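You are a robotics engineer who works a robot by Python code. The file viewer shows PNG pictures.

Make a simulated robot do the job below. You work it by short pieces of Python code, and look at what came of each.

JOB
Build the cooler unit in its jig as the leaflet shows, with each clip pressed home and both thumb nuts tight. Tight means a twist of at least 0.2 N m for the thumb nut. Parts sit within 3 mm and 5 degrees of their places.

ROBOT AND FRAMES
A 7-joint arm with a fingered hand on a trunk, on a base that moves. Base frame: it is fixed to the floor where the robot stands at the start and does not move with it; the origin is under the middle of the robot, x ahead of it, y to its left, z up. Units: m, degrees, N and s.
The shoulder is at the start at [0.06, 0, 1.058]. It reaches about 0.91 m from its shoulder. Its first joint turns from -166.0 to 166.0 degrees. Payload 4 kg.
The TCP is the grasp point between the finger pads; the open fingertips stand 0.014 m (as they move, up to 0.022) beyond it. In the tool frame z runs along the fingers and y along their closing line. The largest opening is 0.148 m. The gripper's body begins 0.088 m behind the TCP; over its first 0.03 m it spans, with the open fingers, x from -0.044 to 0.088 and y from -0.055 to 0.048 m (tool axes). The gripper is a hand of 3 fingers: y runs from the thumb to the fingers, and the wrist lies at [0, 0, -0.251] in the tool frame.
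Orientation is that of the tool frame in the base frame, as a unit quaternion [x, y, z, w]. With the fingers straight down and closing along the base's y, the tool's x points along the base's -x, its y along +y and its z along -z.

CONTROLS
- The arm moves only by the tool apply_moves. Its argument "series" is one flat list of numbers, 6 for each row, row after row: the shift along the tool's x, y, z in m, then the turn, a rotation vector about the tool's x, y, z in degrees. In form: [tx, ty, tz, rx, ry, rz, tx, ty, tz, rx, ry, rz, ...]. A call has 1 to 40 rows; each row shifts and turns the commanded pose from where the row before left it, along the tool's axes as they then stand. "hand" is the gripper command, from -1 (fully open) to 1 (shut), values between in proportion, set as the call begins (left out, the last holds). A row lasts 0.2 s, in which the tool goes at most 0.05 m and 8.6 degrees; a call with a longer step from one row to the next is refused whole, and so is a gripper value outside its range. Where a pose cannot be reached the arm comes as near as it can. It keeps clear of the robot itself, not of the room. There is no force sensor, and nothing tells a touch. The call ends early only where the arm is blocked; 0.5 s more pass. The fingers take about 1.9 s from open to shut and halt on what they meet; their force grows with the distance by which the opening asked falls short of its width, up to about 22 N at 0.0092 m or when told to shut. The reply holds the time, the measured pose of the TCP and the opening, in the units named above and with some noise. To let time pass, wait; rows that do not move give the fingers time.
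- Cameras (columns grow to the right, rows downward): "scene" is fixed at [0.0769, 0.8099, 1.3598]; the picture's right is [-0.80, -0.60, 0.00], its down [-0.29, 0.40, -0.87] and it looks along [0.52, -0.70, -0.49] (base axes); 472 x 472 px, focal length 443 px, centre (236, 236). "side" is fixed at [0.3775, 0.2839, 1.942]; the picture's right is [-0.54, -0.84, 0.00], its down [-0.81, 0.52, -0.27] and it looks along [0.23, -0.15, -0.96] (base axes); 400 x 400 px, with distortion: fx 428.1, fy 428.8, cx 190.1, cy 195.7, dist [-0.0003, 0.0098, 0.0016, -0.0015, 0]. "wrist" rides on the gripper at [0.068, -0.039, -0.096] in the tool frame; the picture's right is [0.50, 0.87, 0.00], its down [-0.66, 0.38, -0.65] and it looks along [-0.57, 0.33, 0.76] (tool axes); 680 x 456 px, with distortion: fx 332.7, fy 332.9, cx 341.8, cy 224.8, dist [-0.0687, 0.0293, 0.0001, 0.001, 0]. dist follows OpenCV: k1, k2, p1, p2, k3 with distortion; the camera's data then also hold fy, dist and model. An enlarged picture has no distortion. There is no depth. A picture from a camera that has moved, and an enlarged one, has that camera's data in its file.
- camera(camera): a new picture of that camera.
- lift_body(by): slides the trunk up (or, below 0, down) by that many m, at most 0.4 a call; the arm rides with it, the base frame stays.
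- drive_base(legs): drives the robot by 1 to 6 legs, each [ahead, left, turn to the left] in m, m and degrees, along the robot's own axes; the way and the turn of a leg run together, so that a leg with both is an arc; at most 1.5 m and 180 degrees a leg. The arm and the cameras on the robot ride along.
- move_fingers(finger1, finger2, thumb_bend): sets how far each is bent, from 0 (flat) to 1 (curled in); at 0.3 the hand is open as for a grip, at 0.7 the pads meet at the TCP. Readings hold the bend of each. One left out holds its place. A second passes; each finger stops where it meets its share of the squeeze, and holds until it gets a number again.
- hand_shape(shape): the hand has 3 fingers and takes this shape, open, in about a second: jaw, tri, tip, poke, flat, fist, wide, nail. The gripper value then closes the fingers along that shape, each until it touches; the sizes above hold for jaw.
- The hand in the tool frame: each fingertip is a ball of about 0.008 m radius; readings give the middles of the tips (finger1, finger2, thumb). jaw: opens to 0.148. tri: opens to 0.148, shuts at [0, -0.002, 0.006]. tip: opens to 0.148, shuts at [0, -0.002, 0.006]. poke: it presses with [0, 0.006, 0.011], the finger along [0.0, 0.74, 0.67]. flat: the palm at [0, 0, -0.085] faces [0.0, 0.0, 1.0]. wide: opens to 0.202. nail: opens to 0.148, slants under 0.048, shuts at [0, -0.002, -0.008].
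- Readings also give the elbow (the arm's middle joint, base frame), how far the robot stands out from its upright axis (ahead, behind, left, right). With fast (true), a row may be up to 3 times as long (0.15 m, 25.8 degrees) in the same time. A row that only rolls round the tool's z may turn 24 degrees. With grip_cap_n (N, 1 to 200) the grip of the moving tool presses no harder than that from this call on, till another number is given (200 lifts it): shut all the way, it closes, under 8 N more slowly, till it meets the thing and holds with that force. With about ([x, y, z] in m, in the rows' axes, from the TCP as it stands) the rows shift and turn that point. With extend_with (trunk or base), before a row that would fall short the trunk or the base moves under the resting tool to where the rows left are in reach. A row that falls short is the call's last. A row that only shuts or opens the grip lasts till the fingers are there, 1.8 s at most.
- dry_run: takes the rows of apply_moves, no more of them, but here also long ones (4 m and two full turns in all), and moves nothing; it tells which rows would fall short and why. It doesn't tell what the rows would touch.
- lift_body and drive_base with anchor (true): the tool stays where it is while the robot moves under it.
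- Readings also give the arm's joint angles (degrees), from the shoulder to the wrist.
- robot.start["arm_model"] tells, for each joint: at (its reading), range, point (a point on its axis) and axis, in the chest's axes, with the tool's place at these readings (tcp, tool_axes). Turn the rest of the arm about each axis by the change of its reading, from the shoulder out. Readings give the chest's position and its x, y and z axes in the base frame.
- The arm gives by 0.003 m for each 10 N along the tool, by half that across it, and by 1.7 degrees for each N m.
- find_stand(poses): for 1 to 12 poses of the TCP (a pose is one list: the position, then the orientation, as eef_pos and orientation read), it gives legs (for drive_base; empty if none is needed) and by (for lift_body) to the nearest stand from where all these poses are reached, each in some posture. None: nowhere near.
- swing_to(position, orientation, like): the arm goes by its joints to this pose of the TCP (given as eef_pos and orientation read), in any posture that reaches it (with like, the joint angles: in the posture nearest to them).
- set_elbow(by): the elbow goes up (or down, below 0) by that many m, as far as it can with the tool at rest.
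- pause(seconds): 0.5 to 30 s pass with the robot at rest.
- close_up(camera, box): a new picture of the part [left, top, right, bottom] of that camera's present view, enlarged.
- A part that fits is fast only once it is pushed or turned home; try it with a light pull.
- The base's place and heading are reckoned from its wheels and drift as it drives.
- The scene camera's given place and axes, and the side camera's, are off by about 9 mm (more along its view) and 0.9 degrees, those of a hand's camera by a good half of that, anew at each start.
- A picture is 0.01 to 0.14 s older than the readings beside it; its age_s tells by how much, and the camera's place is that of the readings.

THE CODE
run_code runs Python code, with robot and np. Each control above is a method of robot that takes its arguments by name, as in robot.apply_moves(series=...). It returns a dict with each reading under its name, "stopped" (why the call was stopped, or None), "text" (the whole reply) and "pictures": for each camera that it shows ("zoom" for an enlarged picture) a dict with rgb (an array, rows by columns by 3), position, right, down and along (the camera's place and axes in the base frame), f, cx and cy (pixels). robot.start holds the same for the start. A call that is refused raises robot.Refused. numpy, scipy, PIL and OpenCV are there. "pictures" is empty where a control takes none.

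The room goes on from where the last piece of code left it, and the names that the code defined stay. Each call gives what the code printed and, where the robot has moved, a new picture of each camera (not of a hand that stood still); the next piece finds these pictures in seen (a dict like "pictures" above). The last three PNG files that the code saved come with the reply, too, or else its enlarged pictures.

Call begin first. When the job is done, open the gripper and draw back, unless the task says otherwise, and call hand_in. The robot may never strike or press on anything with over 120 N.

Request:
begin()

```text
The code runs in /workdir/runs/start0.
t: 0.0
eef_pos: [0.3023, -0.1732, 1.0744]
orientation: [0.001, 1.0, 0.001, 0.0]
grip_width: 0.1476
shape: jaw
bend: [0.3, 0.3, 0.3]
fingertips: [[0.0709, 0.041, 0.0061], [-0.0704, 0.0415, 0.006], [-0.0002, -0.0821, 0.0058]]
joint angles: [22.4, -9.9, -11.6, 118.7, -2.1, 71.0, -123.1]
elbow: [0.0355, 0.0027, 1.3939]
trunk travel left (down, up): [-0.493, 0.097]
robot x, y, heading: [-0.003, 0.0026, -0.0]
stands out: [0.384, 0.285, 0.328, 0.264]
chest position: [0.0006, -0.0001, 1.058]
chest axes: [[1.0, 0.0, 0.0], [0.0, 1.0, 0.0], [0.0, 0.0, 1.0]]
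at 0 s; pictures: scene, wrist, side
```

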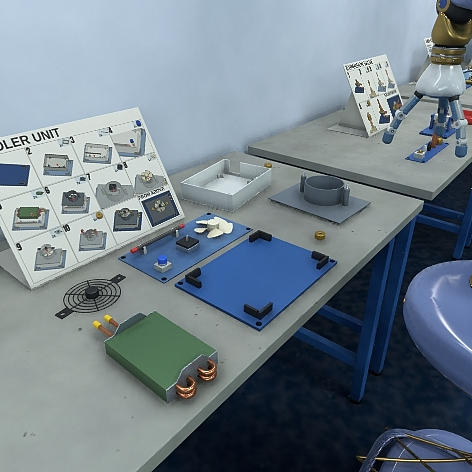

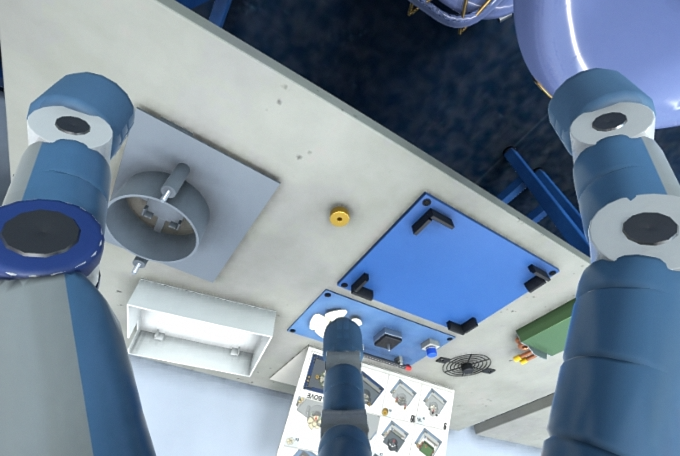

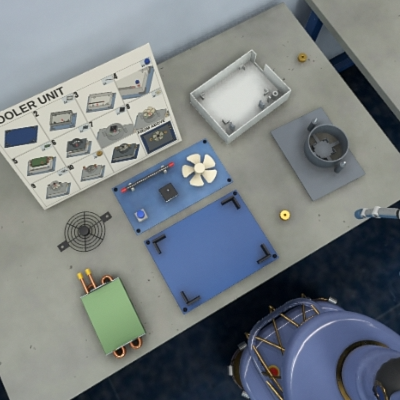

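```python
import cv2
from PIL import Image
def save(p,name):
    Image.fromarray(np.asarray(p['rgb'] if isinstance(p,dict) else p).astype(np.uint8)).save(name)
print(robot.start.keys())
print(robot.start['arm_model'])
r=robot.close_up(camera='scene',box=[0,100,190,290]); 
z=r['pictures']['zoom']; print(z['rgb'].shape, {k:v for k,v in z.items() if k!='rgb'})
save(z,'a.png')
r=robot.close_up(camera='side',box=[0,35,190,225]); save(r['pictures']['zoom'],'b.png')
print(r['text'])
```

```text
dict_keys(['stopped', 'text', 't', 'eef_pos', 'orientation', 'grip_width', 'shape', 'bend', 'fingertips', 'joint angles', 'elbow', 'trunk travel left (down, up)', 'robot x, y, heading', 'stands out', 'chest position', 'chest axes', 'pictures', 'arm_model'])
{'at': [22.4, -9.92, -11.55, 118.69, -2.1, 71.04, -123.11], 'range': [[-164.0, 164.0], [-84.0, 118.0], [-147.0, 147.0], [2.0, 147.0], [-164.0, 164.0], [-115.0, 115.0], [-172.0, 172.0]], 'point': [[0.06, 0.0, -0.1617], [0.06, 0.0, 0.0002], [0.0439, 0.0066, 0.0997], [0.0362, 0.0019, 0.3379], [0.1274, -0.0592, 0.3388], [0.3016, -0.1728, 0.2674], [0.3016, -0.1728, 0.1974]], 'axis': [[0.0, 0.0, -1.0], [0.3811, 0.9245, 0.0], [-0.1593, 0.0656, 0.9851], [0.5558, 0.8306, 0.0345], [0.7922, -0.5166, -0.3249], [0.5462, 0.8377, -0.0001], [-0.0001, -0.0001, -1.0]], 'slides': [False, False, False, False, False, False, False], 'tcp': [0.3016, -0.1728, 0.0167], 'tool_axes': [[-1.0, -0.0001, 0.0001], [-0.0001, 1.0, -0.0001], [-0.0001, -0.0001, -1.0]]}
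(472, 472, 3) {'position': array([0.0769, 0.8099, 1.3598]), 'right': array([-0.8031, -0.5958,  0.    ]), 'down': array([-0.2946,  0.3971, -0.8692]), 'along': array([ 0.5179, -0.6981, -0.4945]), 'f': 1100.3, 'cx': 586.3, 'cy': 337.9, 'age_s': 0.092}
2.11 times; it has an f, cx and cy of its own
at 0 s; pictures: a.png, b.png
```

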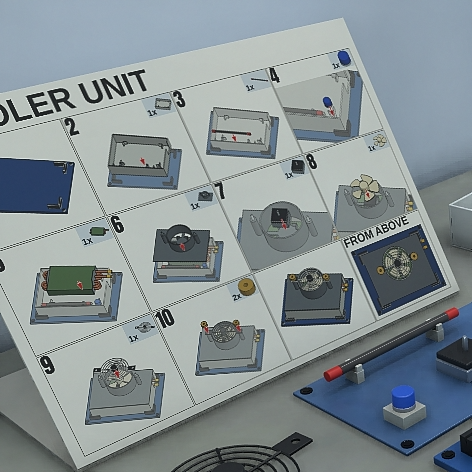

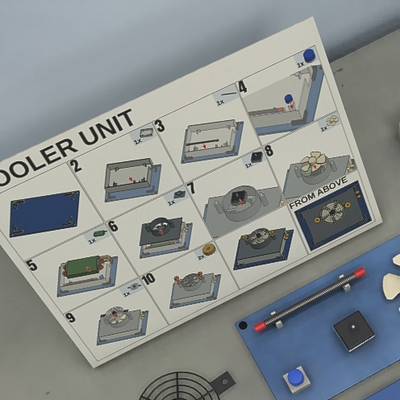

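```python
def zoom(cam,box,name=None,scale=1):
    r=robot.close_up(camera=cam,box=[int(b) for b in box]); z=r['pictures']['zoom']
    if name:
        im=z['rgb']
        if scale!=1: im=cv2.resize(im,None,fx=scale,fy=scale,interpolation=cv2.INTER_CUBIC)
        save(im,name)
    return z
zoom('scene',[20,125,99,204],'a.png',2)
zoom('scene',[78,112,157,191],'b.png',2)
zoom('scene',[5,178,84,257],'c.png',2)
```

```text
at 0 s; pictures: a.png, b.png, c.png
```

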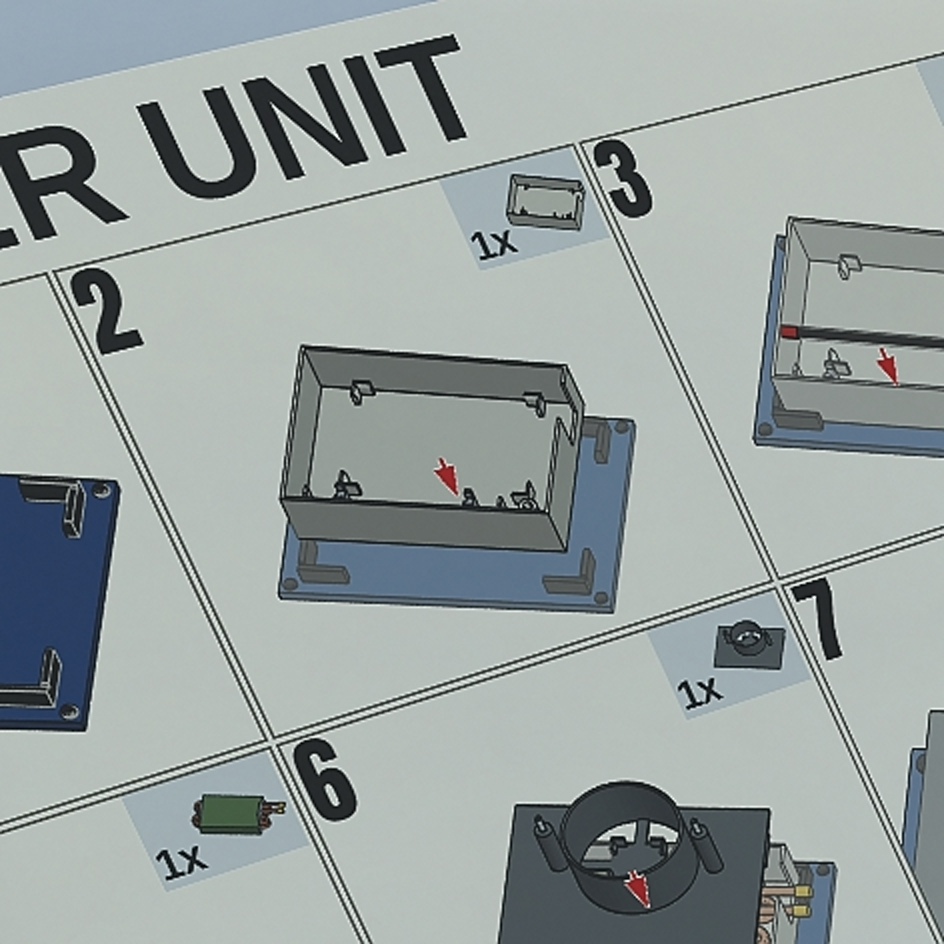

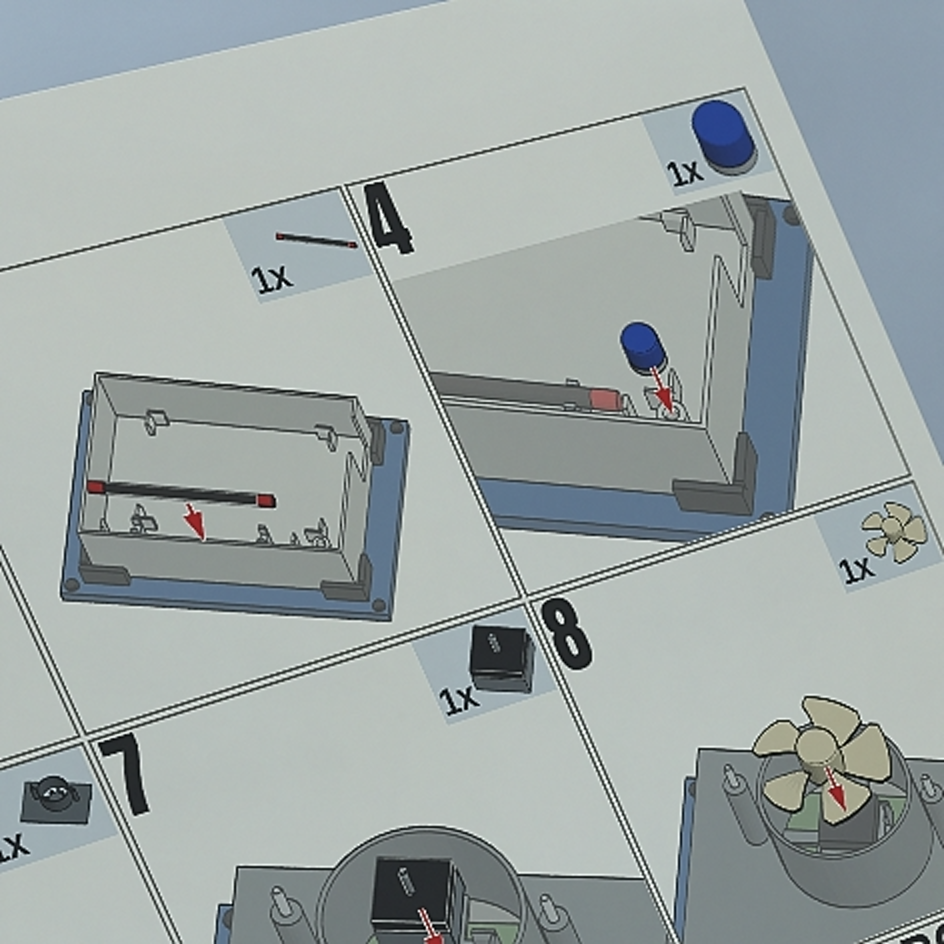

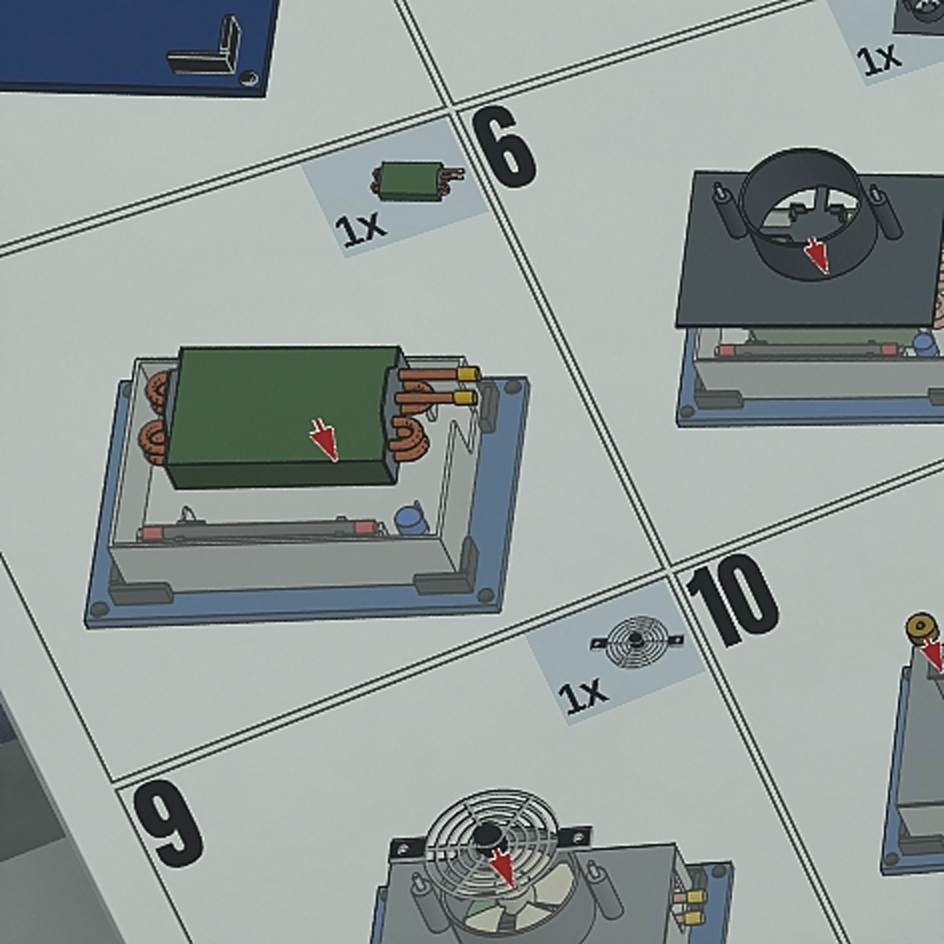

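```python
zoom('scene',[92,155,171,234],'a.png',2)
zoom('scene',[20,205,99,284],'b.png',2)
zoom('scene',[105,170,184,249],'c.png',2)
```

```text
at 0 s; pictures: a.png, b.png, c.png
```

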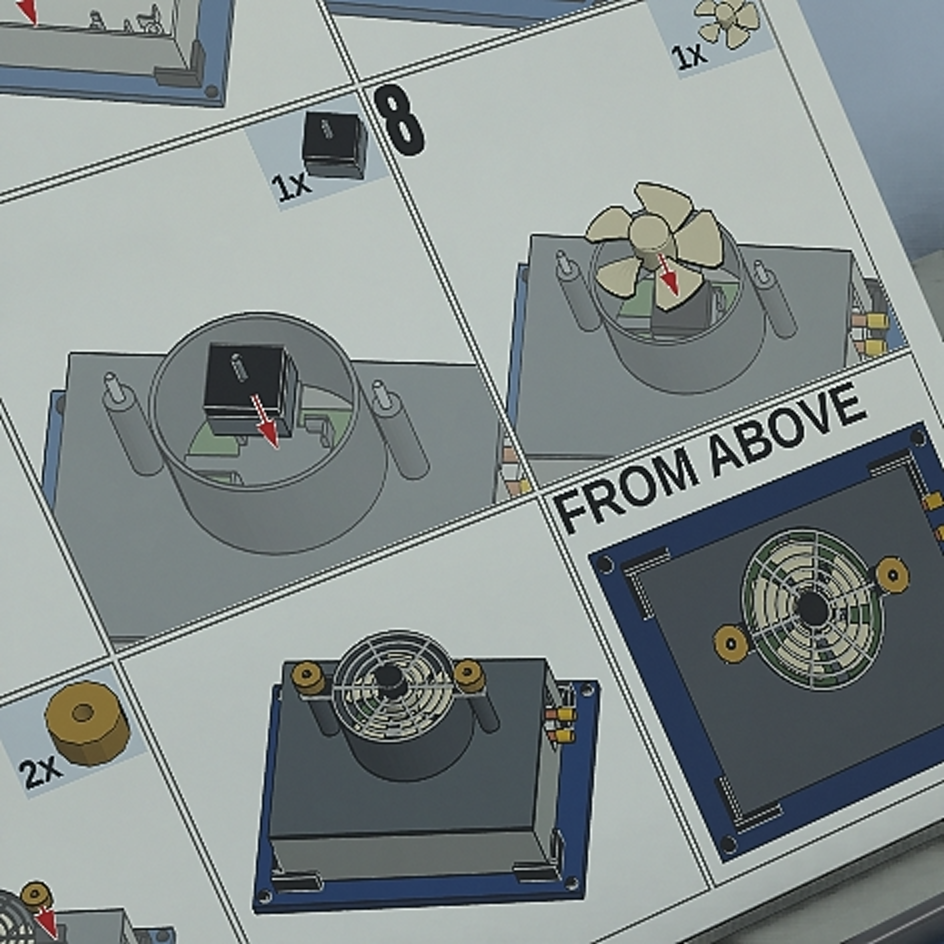

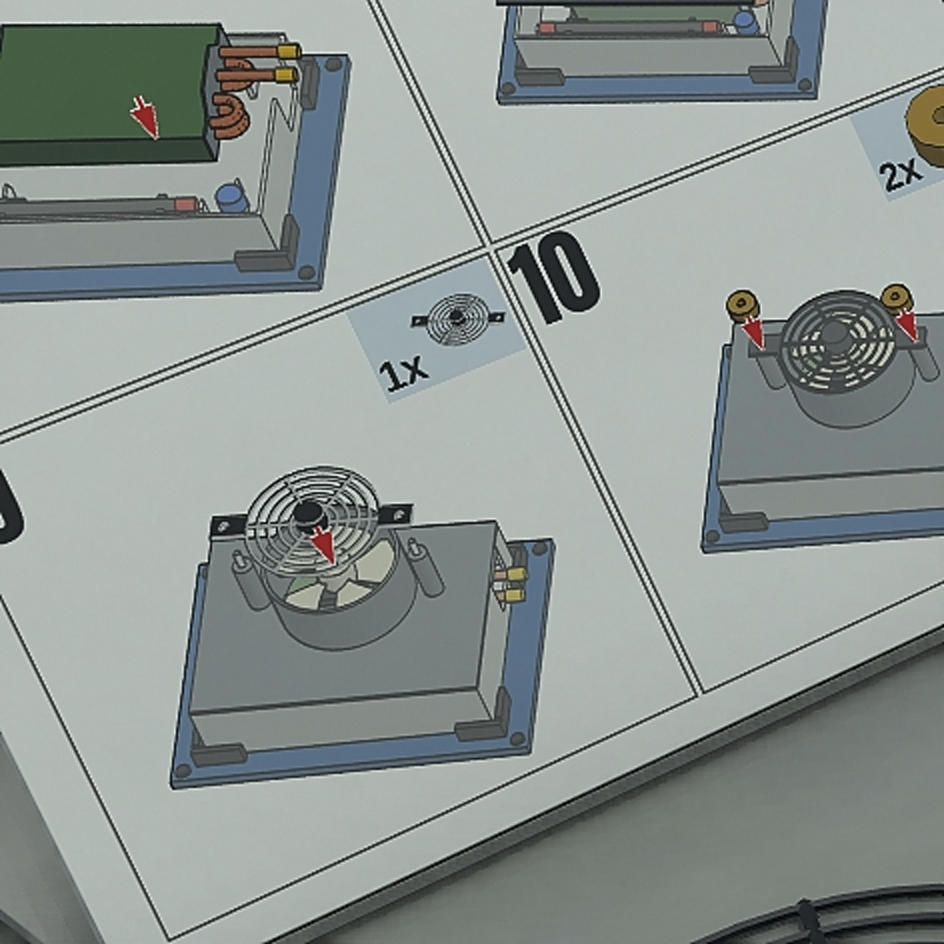

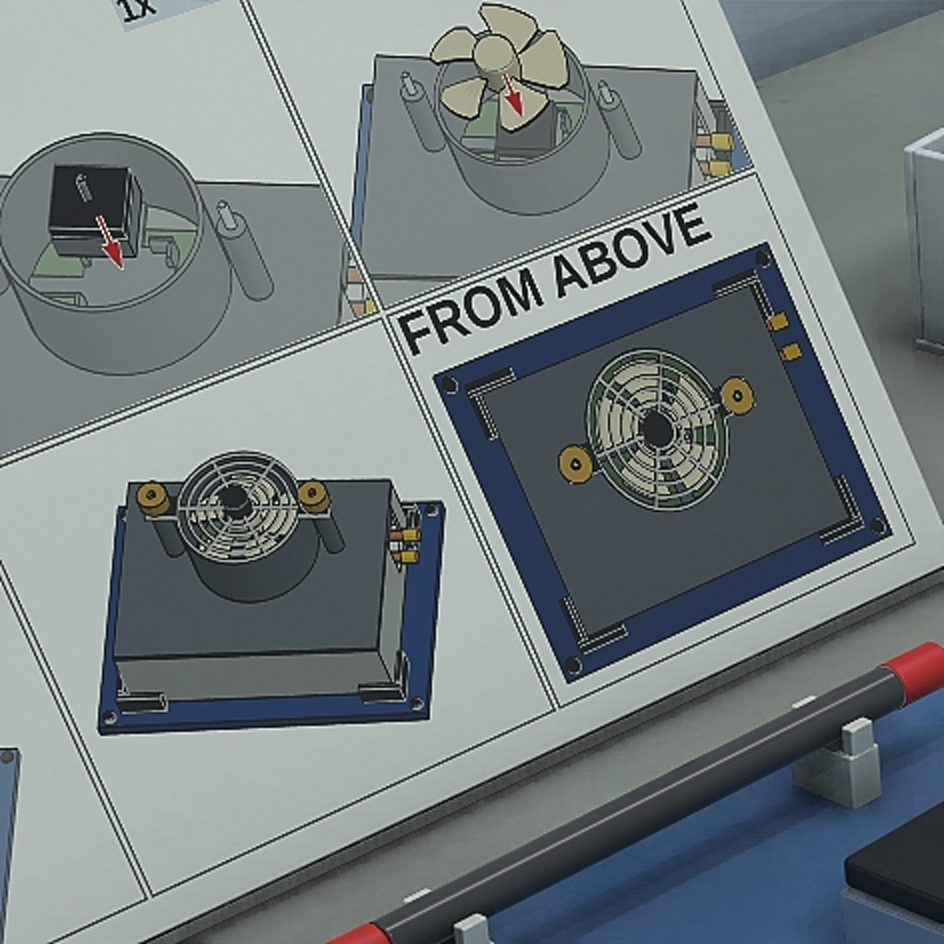

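```python
zoom('side',[180,40,300,160],'a.png',2.3)
zoom('side',[260,95,380,215],'b.png',2.3)
zoom('side',[105,125,240,260],'c.png',2.3)
```

```text
at 0 s; pictures: a.png, b.png, c.png
```

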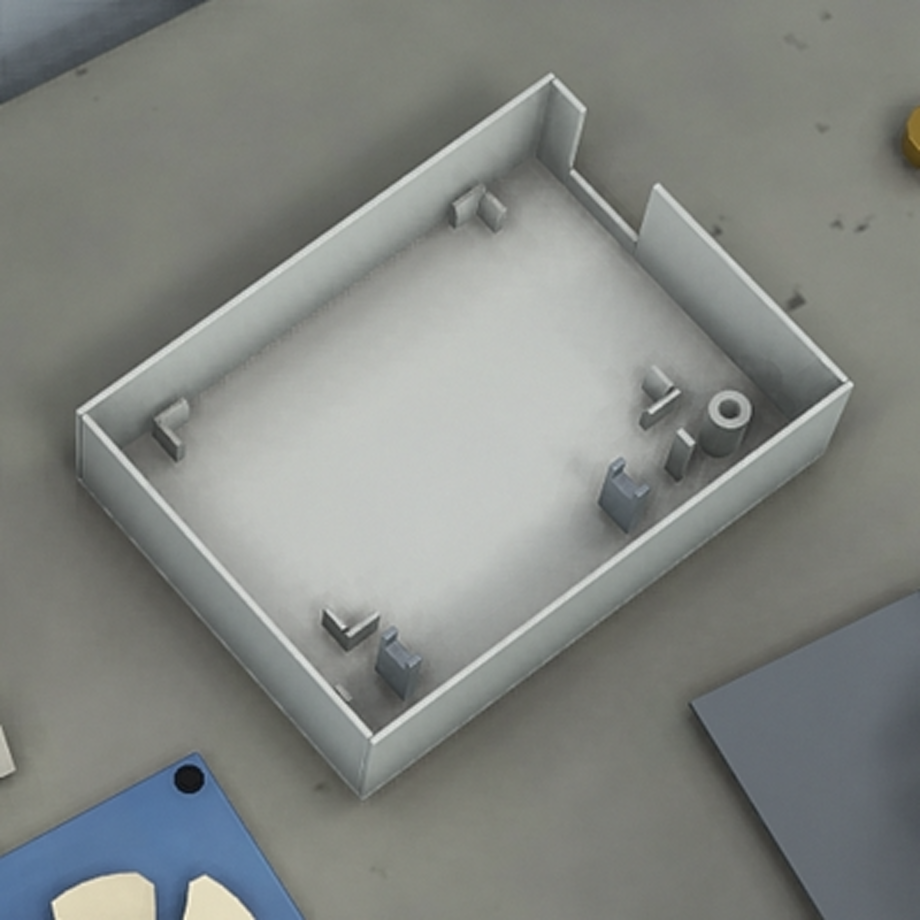

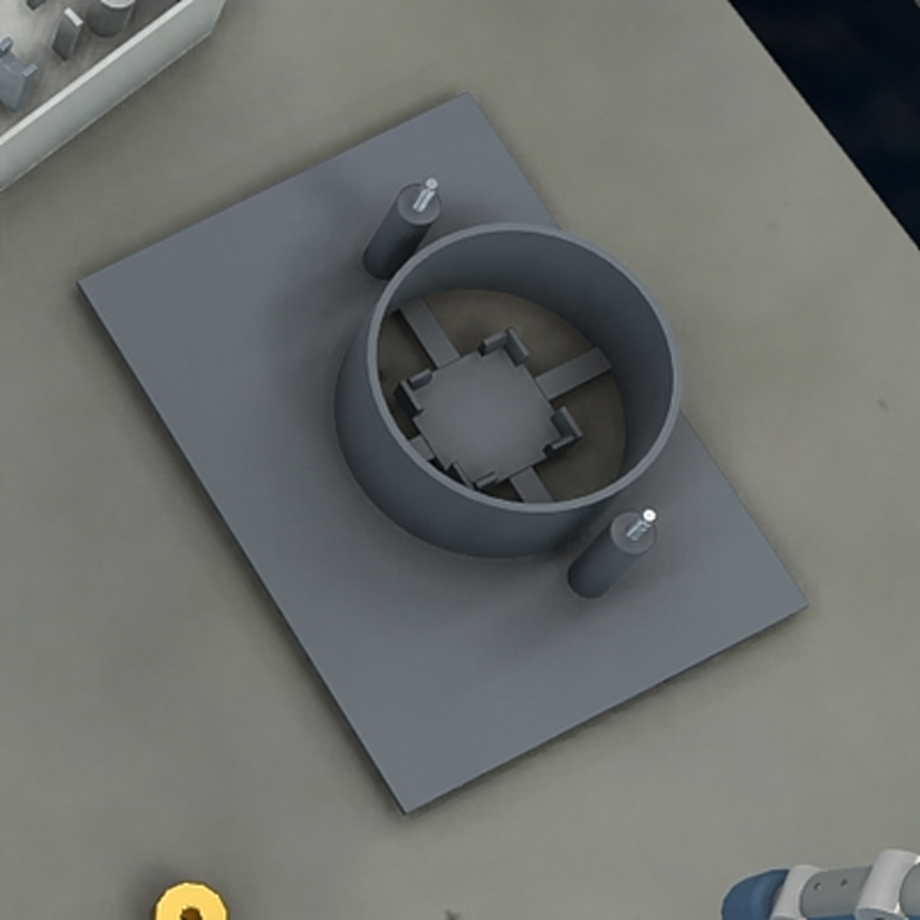

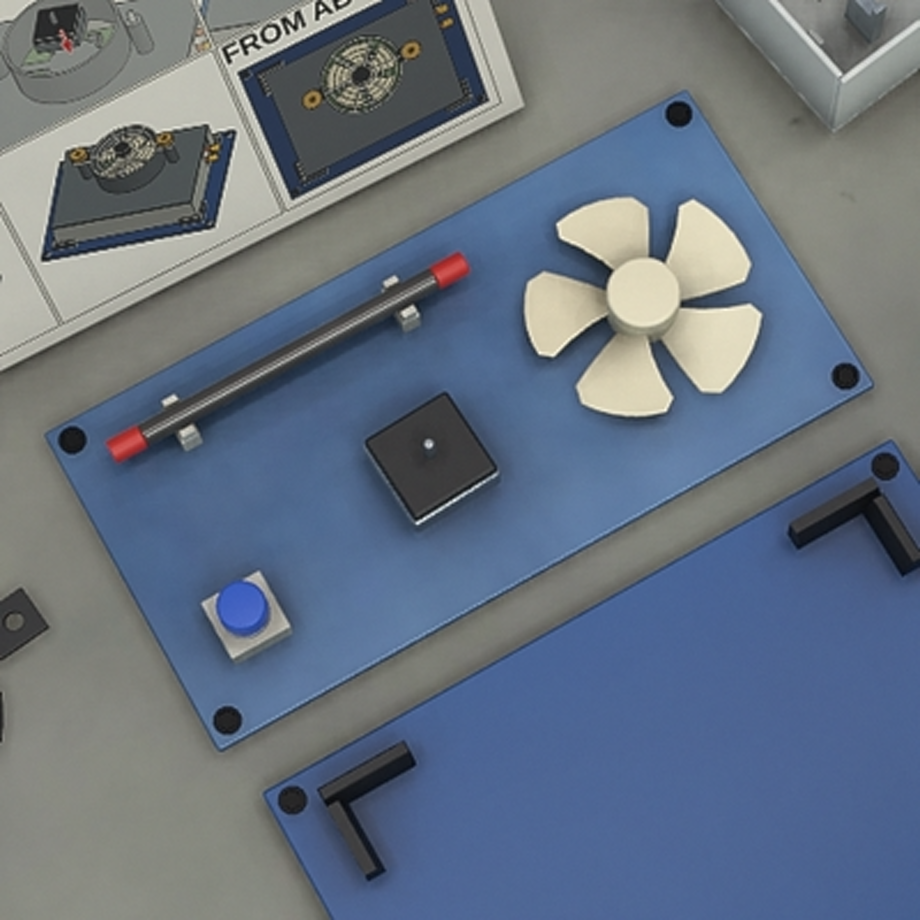

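```python
zoom('scene',[175,135,280,240],'a.png',2)
zoom('scene',[265,150,375,260],'b.png',2)
zoom('scene',[115,180,255,320],'c.png',2)
```

```text
at 0 s; pictures: a.png, b.png, c.png
```

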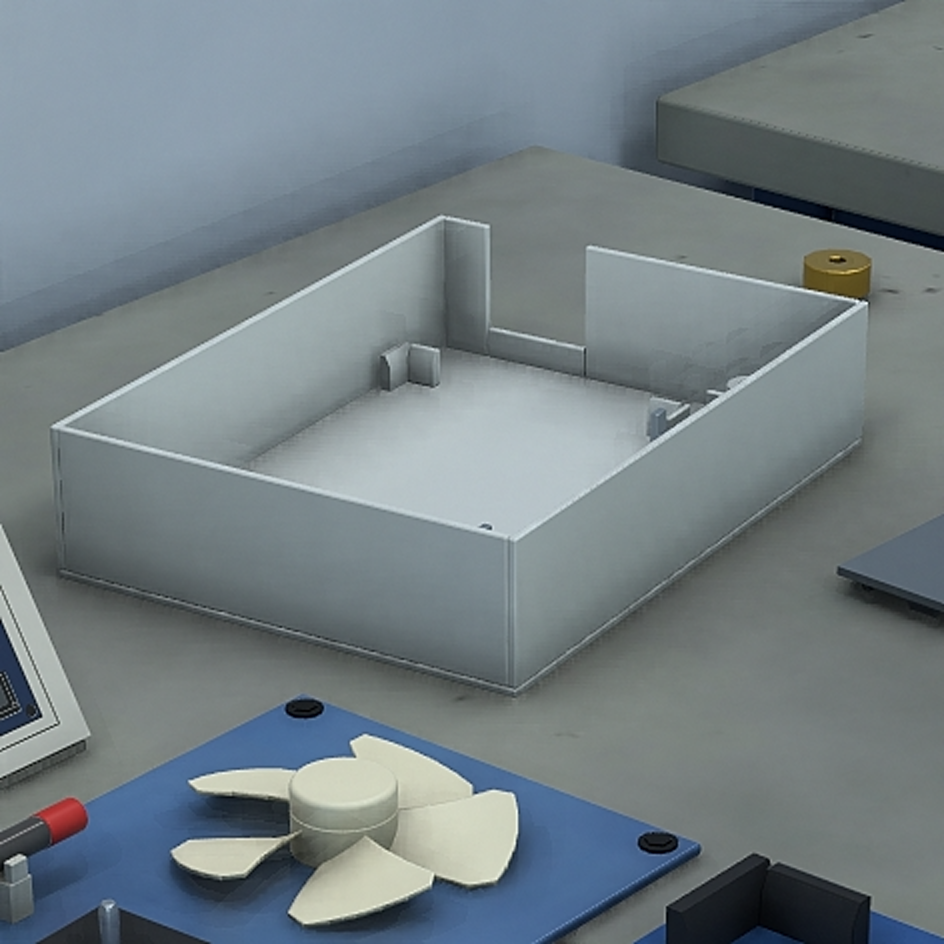

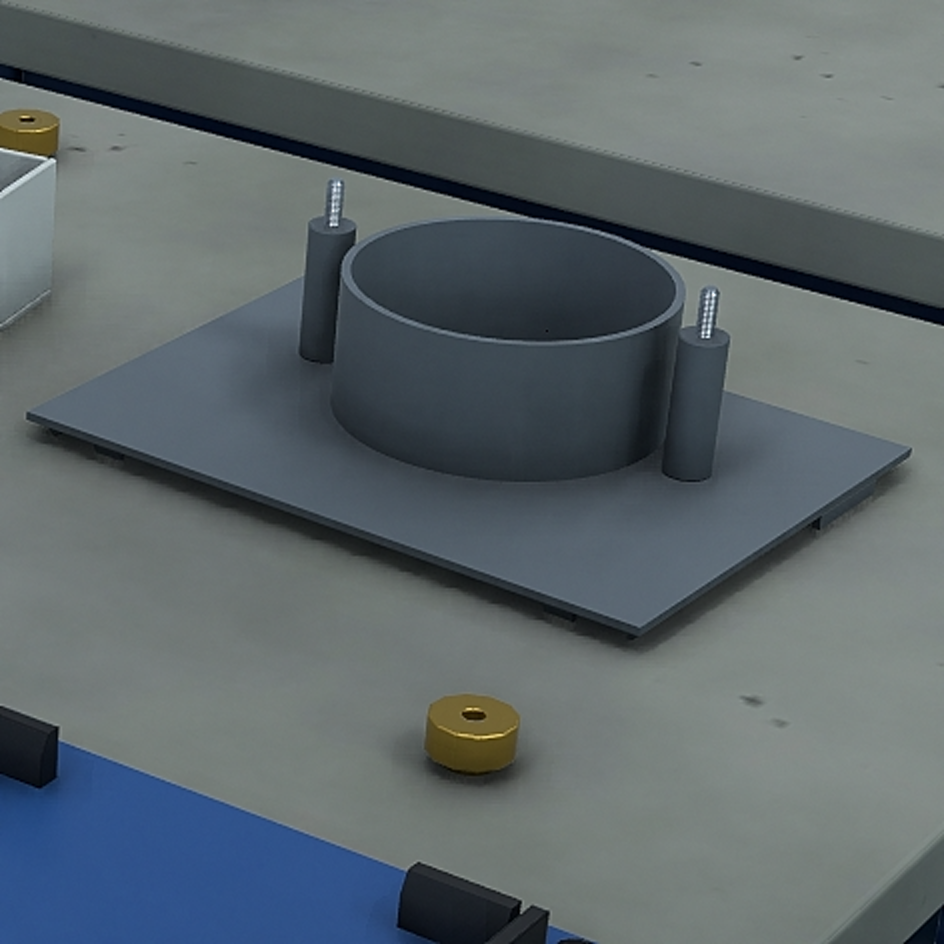

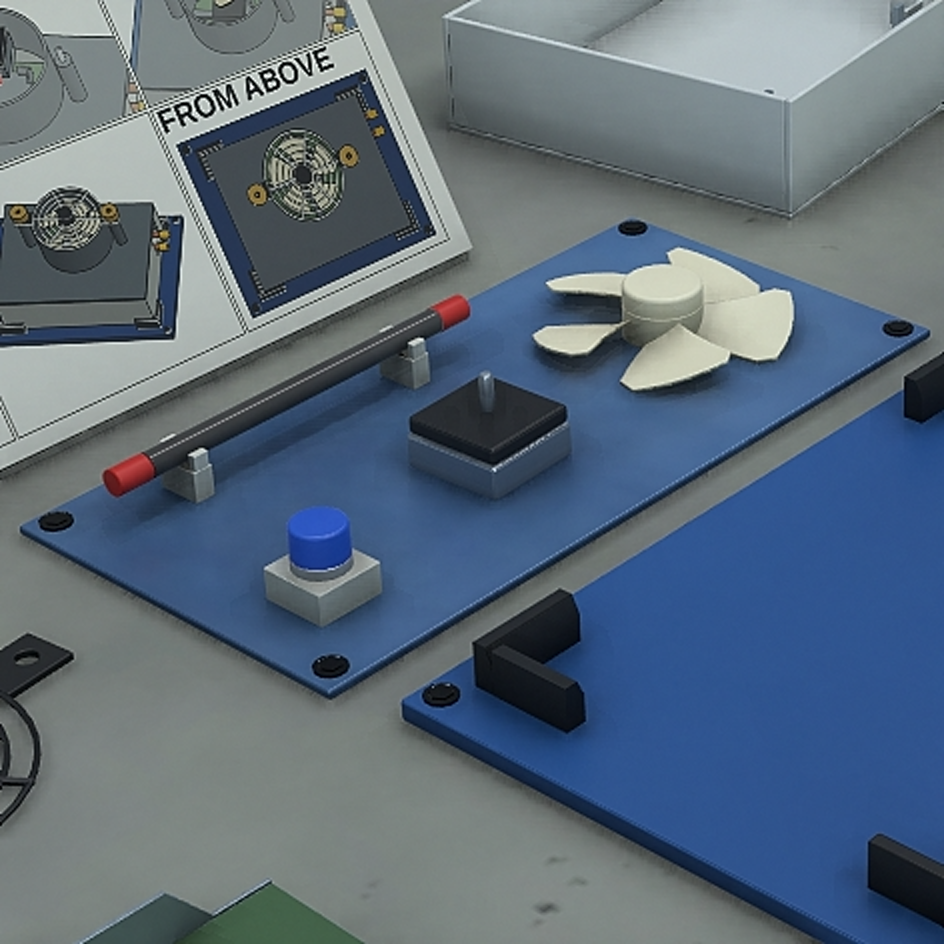

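```python
zoom('scene',[85,285,225,425],'a.png',2)
zoom('side',[40,200,210,370],'b.png',2.3)
zoom('scene',[170,190,340,360],'c.png',2)
```

```text
at 0 s; pictures: a.png, b.png, c.png
```

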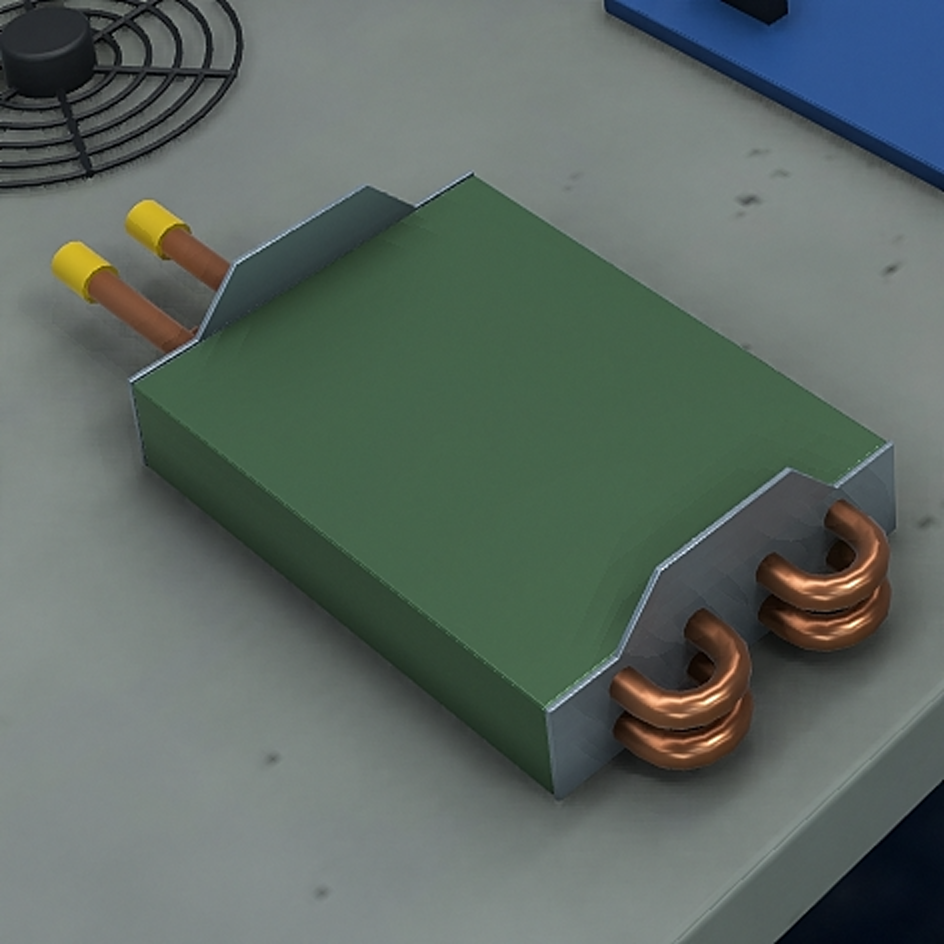

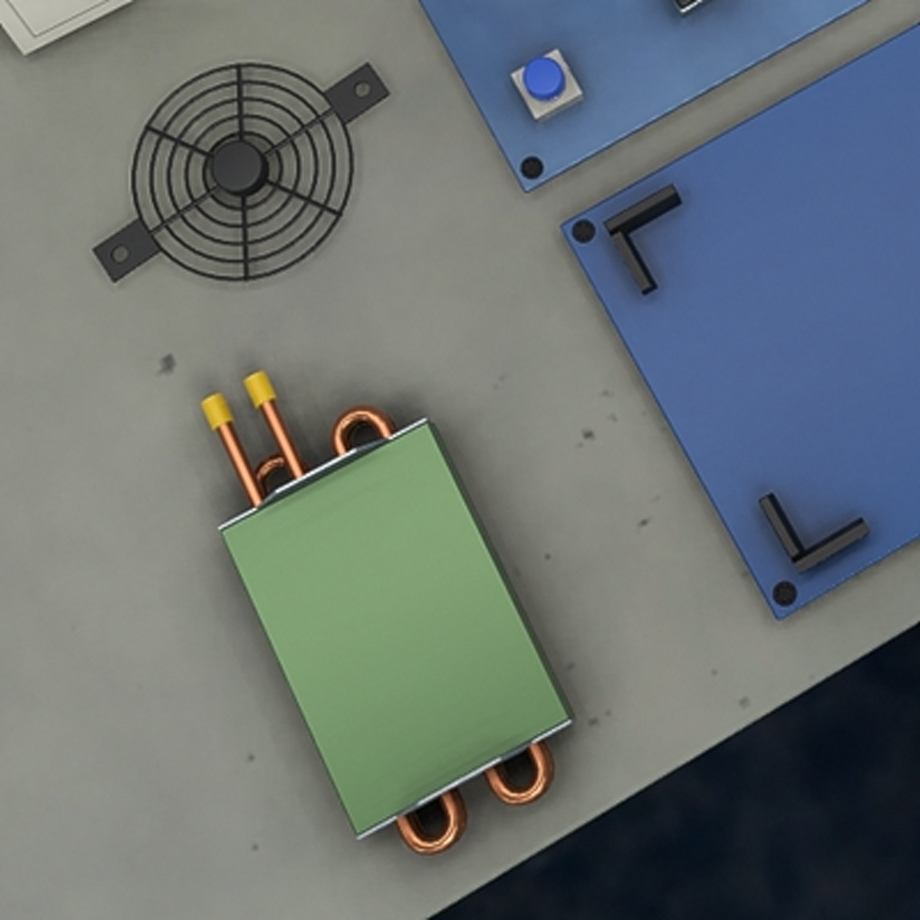

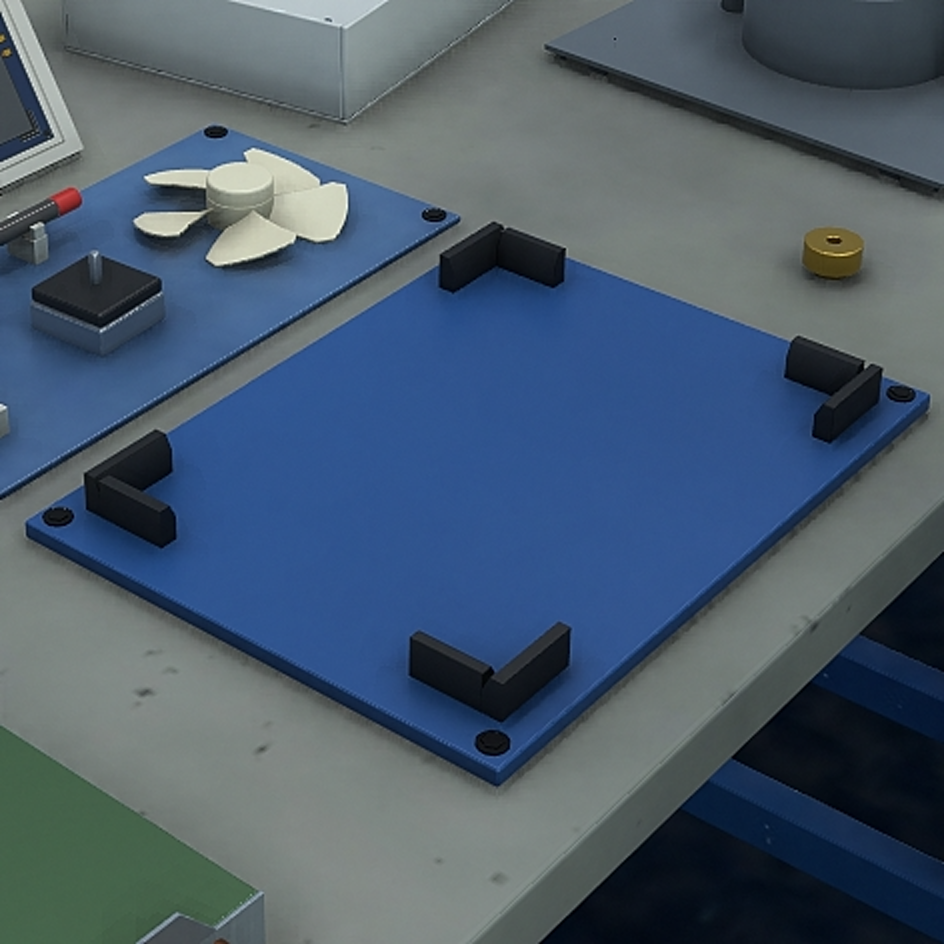

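```python
from scipy.spatial.transform import Rotation as Rot
from scipy.optimize import least_squares
np.set_printoptions(precision=4,suppress=True,linewidth=160)
S0=robot.start['pictures']
for k,p in S0.items(): print(k,{a:b for a,b in p.items() if a!='rgb'})
def ray0(p,u,v):
    fx=p['f']; fy=p.get('fy',fx)
    if p.get('dist') is not None and np.any(p['dist']):
        K=np.array([[fx,0,p['cx']],[0,fy,p['cy']],[0,0,1.]])
        x,y=cv2.undistortPoints(np.array([[[u,v]]],float),K,np.array(p['dist'],float))[0,0]
    else: x=(u-p['cx'])/fx; y=(v-p['cy'])/fy
    d=np.array(p['along'])+x*np.array(p['right'])+y*np.array(p['down'])
    return np.array(p['position']),d/np.linalg.norm(d)
def tri(rays):
    A=np.zeros((3,3));b=np.zeros(3)
    for o,d in rays:
        M=np.eye(3)-np.outer(d,d);A+=M;b+=M@o
    X=np.linalg.solve(A,b)
    return X,[round(float(np.linalg.norm(np.cross(X-o,d)))*1000,2) for o,d in rays]
def zp(box,u,v,n): # pixel in my enlarged picture -> raw pixel
    return box[0]+u*(box[2]-box[0])/n, box[1]+v*(box[3]-box[1])/n
sc,sd=S0['scene'],S0['side']
pts={'jigFL':(zp([170,190,340,360],58,516,944),zp([105,125,240,260],292,800,920)),
'jigNL':(zp([170,190,340,360],492,741,944),zp([40,200,210,370],785,593,920)),
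'hubfan':(zp([115,180,255,320],662,283,944),zp([105,125,240,260],643,290,920)),
'cap':(zp([115,180,255,320],319,522,944),zp([105,125,240,260],241,605,920)),
'box_n_l':(zp([175,135,280,240],512,540,944),zp([180,40,300,160],372,740,920)),
'box_n_r':(zp([175,135,280,240],866,302,944),zp([180,40,300,160],851,383,920)),
'box_f_r':(zp([175,135,280,240],443,216,944),zp([180,40,300,160],552,75,920)),
'box_f_l':(zp([175,135,280,240],53,429,944),zp([180,40,300,160],79,412,920)),
'box_n_l_bot':(zp([175,135,280,240],513,693,944),zp([180,40,300,160],364,797,920)),
'studF':(zp([265,150,375,260],335,182,944),zp([260,95,380,215],431,184,920)),
'studN':(zp([265,150,375,260],709,289,944),zp([260,95,380,215],650,515,920)),
'lidFL':(zp([265,150,375,260],27,413,944),zp([260,95,380,215],78,284,920)),
'lidNL':(zp([265,150,375,260],638,628,944),zp([260,95,380,215],405,812,920)),
'lidNR':(zp([265,150,375,260],911,448,944),zp([260,95,380,215],808,603,920)),
'coilFL':(zp([85,285,225,425],130,380,944),zp([40,200,210,370],219,528,920)),
'coilFR':(zp([85,285,225,425],473,174,944),zp([40,200,210,370],427,420,920)),
'coilNL':(zp([85,285,225,425],548,712,944),zp([40,200,210,370],358,837,920)),
'coilNR':(zp([85,285,225,425],892,444,944),zp([40,200,210,370],573,721,920)),
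'nut1':((320,233),(285,214)),'nut2':((268,164),(302,57)),
'guard':((92,289.5),(84,230.5)),
}
for k,(a,b) in pts.items(): print(k,*tri([ray0(sc,*a),ray0(sd,*b)]))
```

```text
scene {'position': array([0.0769, 0.8099, 1.3598]), 'right': array([-0.8031, -0.5958,  0.    ]), 'down': array([-0.2946,  0.3971, -0.8692]), 'along': array([ 0.5179, -0.6981, -0.4945]), 'f': 442.9, 'cx': 236.0, 'cy': 236.0, 'age_s': 0.092}
wrist {'position': array([ 0.2333, -0.2124,  1.1713]), 'right': array([-0.5002,  0.8659, -0.0002]), 'down': array([0.6553, 0.3787, 0.6537]), 'along': array([ 0.5661,  0.3269, -0.7568]), 'f': 332.7, 'cx': 341.8, 'cy': 224.8, 'fy': 332.9, 'dist': array([-0.0687,  0.0293,  0.0001,  0.001 ,  0.    ]), 'model': 'radial', 'age_s': 0.089}
side {'position': array([0.3775, 0.2839, 1.942 ]), 'right': array([-0.5373, -0.8434,  0.    ]), 'down': array([-0.8117,  0.5171, -0.2716]), 'along': array([ 0.229 , -0.1459, -0.9624]), 'f': 428.1, 'cx': 190.1, 'cy': 195.7, 'fy': 428.8, 'dist': array([-0.0003,  0.0098,  0.0016, -0.0015,  0.    ]), 'model': 'radial', 'age_s': 0.104}
jigFL [0.6006 0.2813 0.8301] [7.5, 7.5]
jigNL [0.4047 0.2886 0.8292] [6.71, 6.71]
hubfan [0.6973 0.0577 0.8453] [6.66, 6.66]
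cap [0.6709 0.2595 0.8536] [7.57, 7.57]
box_n_l [ 0.7216 -0.0517  0.8721] [6.35, 6.35]
box_n_r [ 0.7439 -0.2786  0.8719] [5.41, 5.41]
box_f_r [ 0.9092 -0.2595  0.8721] [6.31, 6.31]
box_f_l [ 0.8864 -0.0329  0.8721] [7.35, 7.35]
box_n_l_bot [ 0.721  -0.0522  0.8216] [7.06, 7.06]
studF [ 0.6305 -0.274   0.8914] [5.36, 5.36]
studN [ 0.4915 -0.2626  0.8918] [4.85, 4.85]
lidFL [ 0.6835 -0.1723  0.8292] [6.4, 6.4]
lidNL [ 0.4568 -0.1541  0.8283] [4.87, 4.87]
lidNR [ 0.4405 -0.3236  0.8279] [3.95, 3.95]
coilFL [0.5688 0.4947 0.8493] [8.66, 8.66]
coilFR [0.5599 0.3893 0.8483] [8.05, 8.05]
coilNL [0.4186 0.5058 0.8462] [7.98, 7.98]
coilNR [0.4093 0.3995 0.8465] [7.65, 7.65]
nut1 [ 0.4675 -0.0672  0.8349] [5.1, 5.1]
nut2 [ 0.827  -0.3904  0.8348] [5.31, 5.31]
guard [0.7163 0.4078 0.8373] [8.65, 8.65]
at 0 s; pictures: none, as the robot has not moved
```

```python
import time
for i in range(4):
    r=robot.pause(seconds=0.5); print(r['eef_pos'],r['orientation'],r['robot x, y, heading'],r['chest position'],r['fingertips'][0])
r=robot.camera(camera='wrist'); print(r.keys()); print(r['text'])
zoom('scene',[365,20,472,170],'a.png',2)
```

```text
[0.3022, -0.1732, 1.0745] [0.001, 1.0, 0.001, 0.0] [-0.003, 0.0026, -0.0] [0.0006, -0.0001, 1.058] [0.0709, 0.041, 0.0061]
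[0.3023, -0.1732, 1.0744] [0.001, 1.0, 0.001, 0.0] [-0.003, 0.0026, -0.0] [0.0006, -0.0001, 1.058] [0.0709, 0.041, 0.0061]
[0.3023, -0.1732, 1.0744] [0.001, 1.0, 0.001, 0.0] [-0.003, 0.0026, -0.0] [0.0006, -0.0001, 1.058] [0.0709, 0.041, 0.0061]
[0.3023, -0.1732, 1.0744] [0.001, 1.0, 0.001, 0.0] [-0.003, 0.0026, -0.0] [0.0006, -0.0001, 1.058] [0.0709, 0.041, 0.0061]
dict_keys(['stopped', 'text', 'taken', 'pictures'])
taken
at 2 s; pictures: scene, wrist, side, a.png
```

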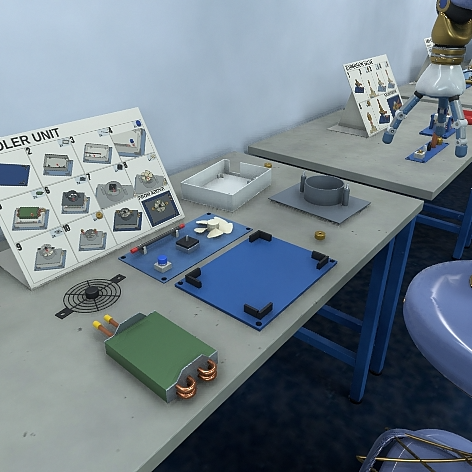

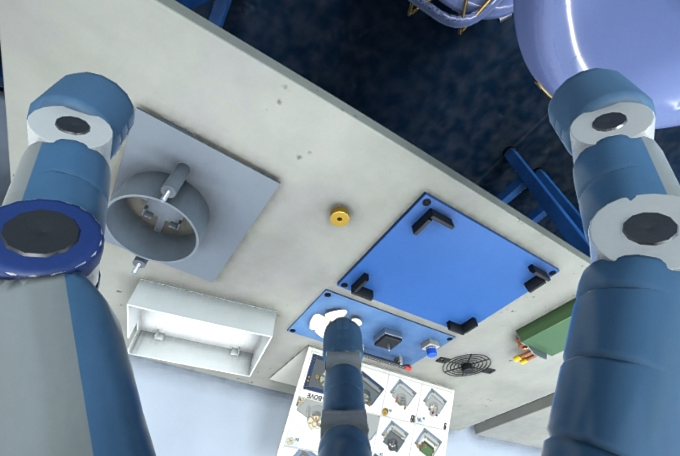

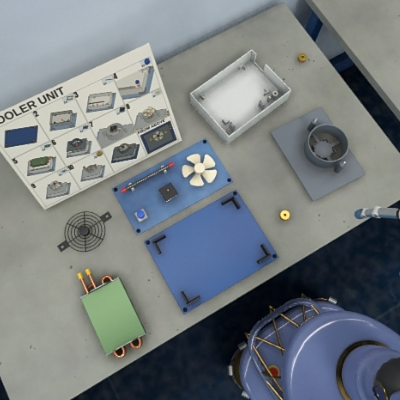

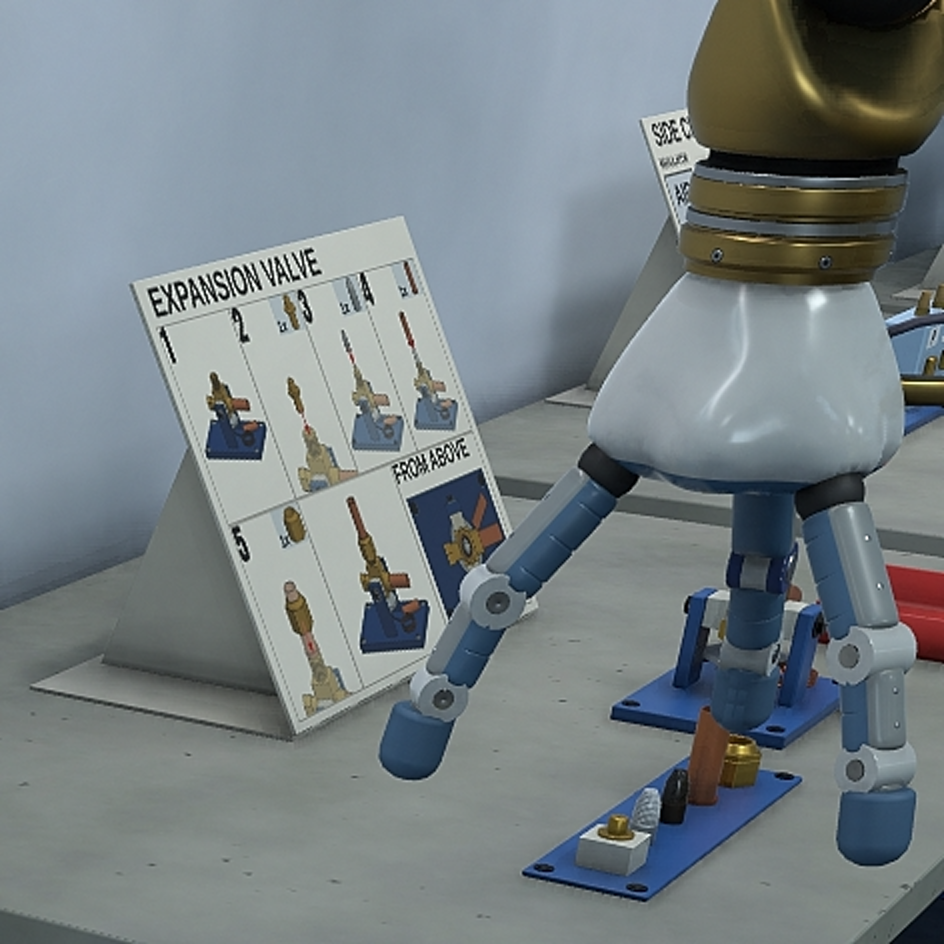

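```python
def RD(psi): return Rot.from_euler('z',psi,degrees=True).as_matrix()@np.diag([-1.,1,-1])
ST={'last':r if 'eef_pos' in r else robot.start}
ST['last']=robot.pause(seconds=0.5)
def meas(r=None):
    r=r or ST['last']; return np.array(r['eef_pos'],float),Rot.from_quat(r['orientation']).as_matrix()
ST['p'],ST['R']=np.array([0.3022,-0.1729,1.0747]),RD(0)
def upd(r):
    if 'eef_pos' in r: ST['last']=r
    if r.get('stopped'): print('STOPPED:',r['stopped'])
    return r
def rows_to(p0,R0,p1,R1,step=0.03,astep=6):
    dR=Rot.from_matrix(R0.T@R1).as_rotvec()
    n=max(1,int(np.ceil(max(np.linalg.norm(p1-p0)/step,np.degrees(np.linalg.norm(dR))/astep)-1e-9)))
    rows=[];R=R0
    for i in range(n):
        rows.append(list(R.T@((p1-p0)/n))+list(np.degrees(dR)/n)); R=R@Rot.from_rotvec(dR/n).as_matrix()
    return rows
def yawof(R): 
    return float(np.degrees(np.arctan2(-R[0,1],R[1,1])))
def show(r=None):
    r=r or ST['last'];p,R=meas(r)
    e=np.degrees(Rot.from_matrix(R@ST['R'].T).as_rotvec())
    print('t',r['t'],'pos',p,'yaw %.1f'%yawof(R),'err mm',np.round((p-ST['p'])*1000,1),'deg',np.round(e,1),'w',r['grip_width'],'q',r['joint angles'])
def go(p=None,R=None,step=0.03,astep=6,quiet=False,**kw):
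    p=ST['p'].copy() if p is None else np.array(p,float)
    if R is None: R=ST['R']
    elif np.isscalar(R): R=RD(R)
    rows=rows_to(ST['p'],ST['R'],p,R,step,astep)
    for i in range(0,len(rows),40):
        r=upd(robot.apply_moves(series=[float(x) for row in rows[i:i+40] for x in row],**kw))
        if r['stopped']:
            print(r['text']); ST['p'],ST['R']=meas(r); return r
    ST['p'],ST['R']=p,R
    if not quiet: show(r)
    return r
r=go([0.42,0.15,1.07],0); print(r['text'])
r=go(); r=go()
```

```text
t 5.4 pos [0.4188 0.1527 1.0681] yaw 0.0 err mm [-1.2  2.7 -1.9] deg [-0.2  0.1  0. ] w 0.1476 q [-3.0, 6.6, 21.9, 102.7, -2.7, 71.4, -64.4]
t: 5.4
eef_pos: [0.4188, 0.1527, 1.0681]
orientation: [0.0, 1.0, -0.002, -0.001]
grip_width: 0.1476
shape: jaw
bend: [0.3, 0.3, 0.3]
fingertips: [[0.0709, 0.041, 0.0061], [-0.0704, 0.0415, 0.006], [-0.0002, -0.0821, 0.0058]]
joint angles: [-3.0, 6.6, 21.9, 102.7, -2.7, 71.4, -64.4]
elbow: [0.1292, 0.0178, 1.3883]
joints allow a turn about the tool's z of: [240.0, -110.0]
trunk travel left (down, up): [-0.493, 0.097]
robot x, y, heading: [-0.003, 0.0026, -0.0]
stands out: [0.501, 0.285, 0.328, 0.261]
chest position: [0.0005, -0.0001, 1.058]
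chest axes: [[1.0, 0.0, 0.0001], [0.0, 1.0, 0.0001], [-0.0001, -0.0001, 1.0]]
t 5.6 pos [0.4188 0.1526 1.0681] yaw 0.1 err mm [-1.2  2.6 -1.9] deg [0.  0.  0.1] w 0.1476 q [-2.9, 6.5, 21.8, 102.8, -2.6, 71.2, -64.6]
t 5.9 pos [0.4188 0.1524 1.0681] yaw 0.1 err mm [-1.2  2.4 -1.9] deg [0.  0.  0.1] w 0.1476 q [-2.9, 6.4, 21.8, 102.9, -2.5, 71.2, -64.6]
at 6 s; pictures: scene, wrist, side
```

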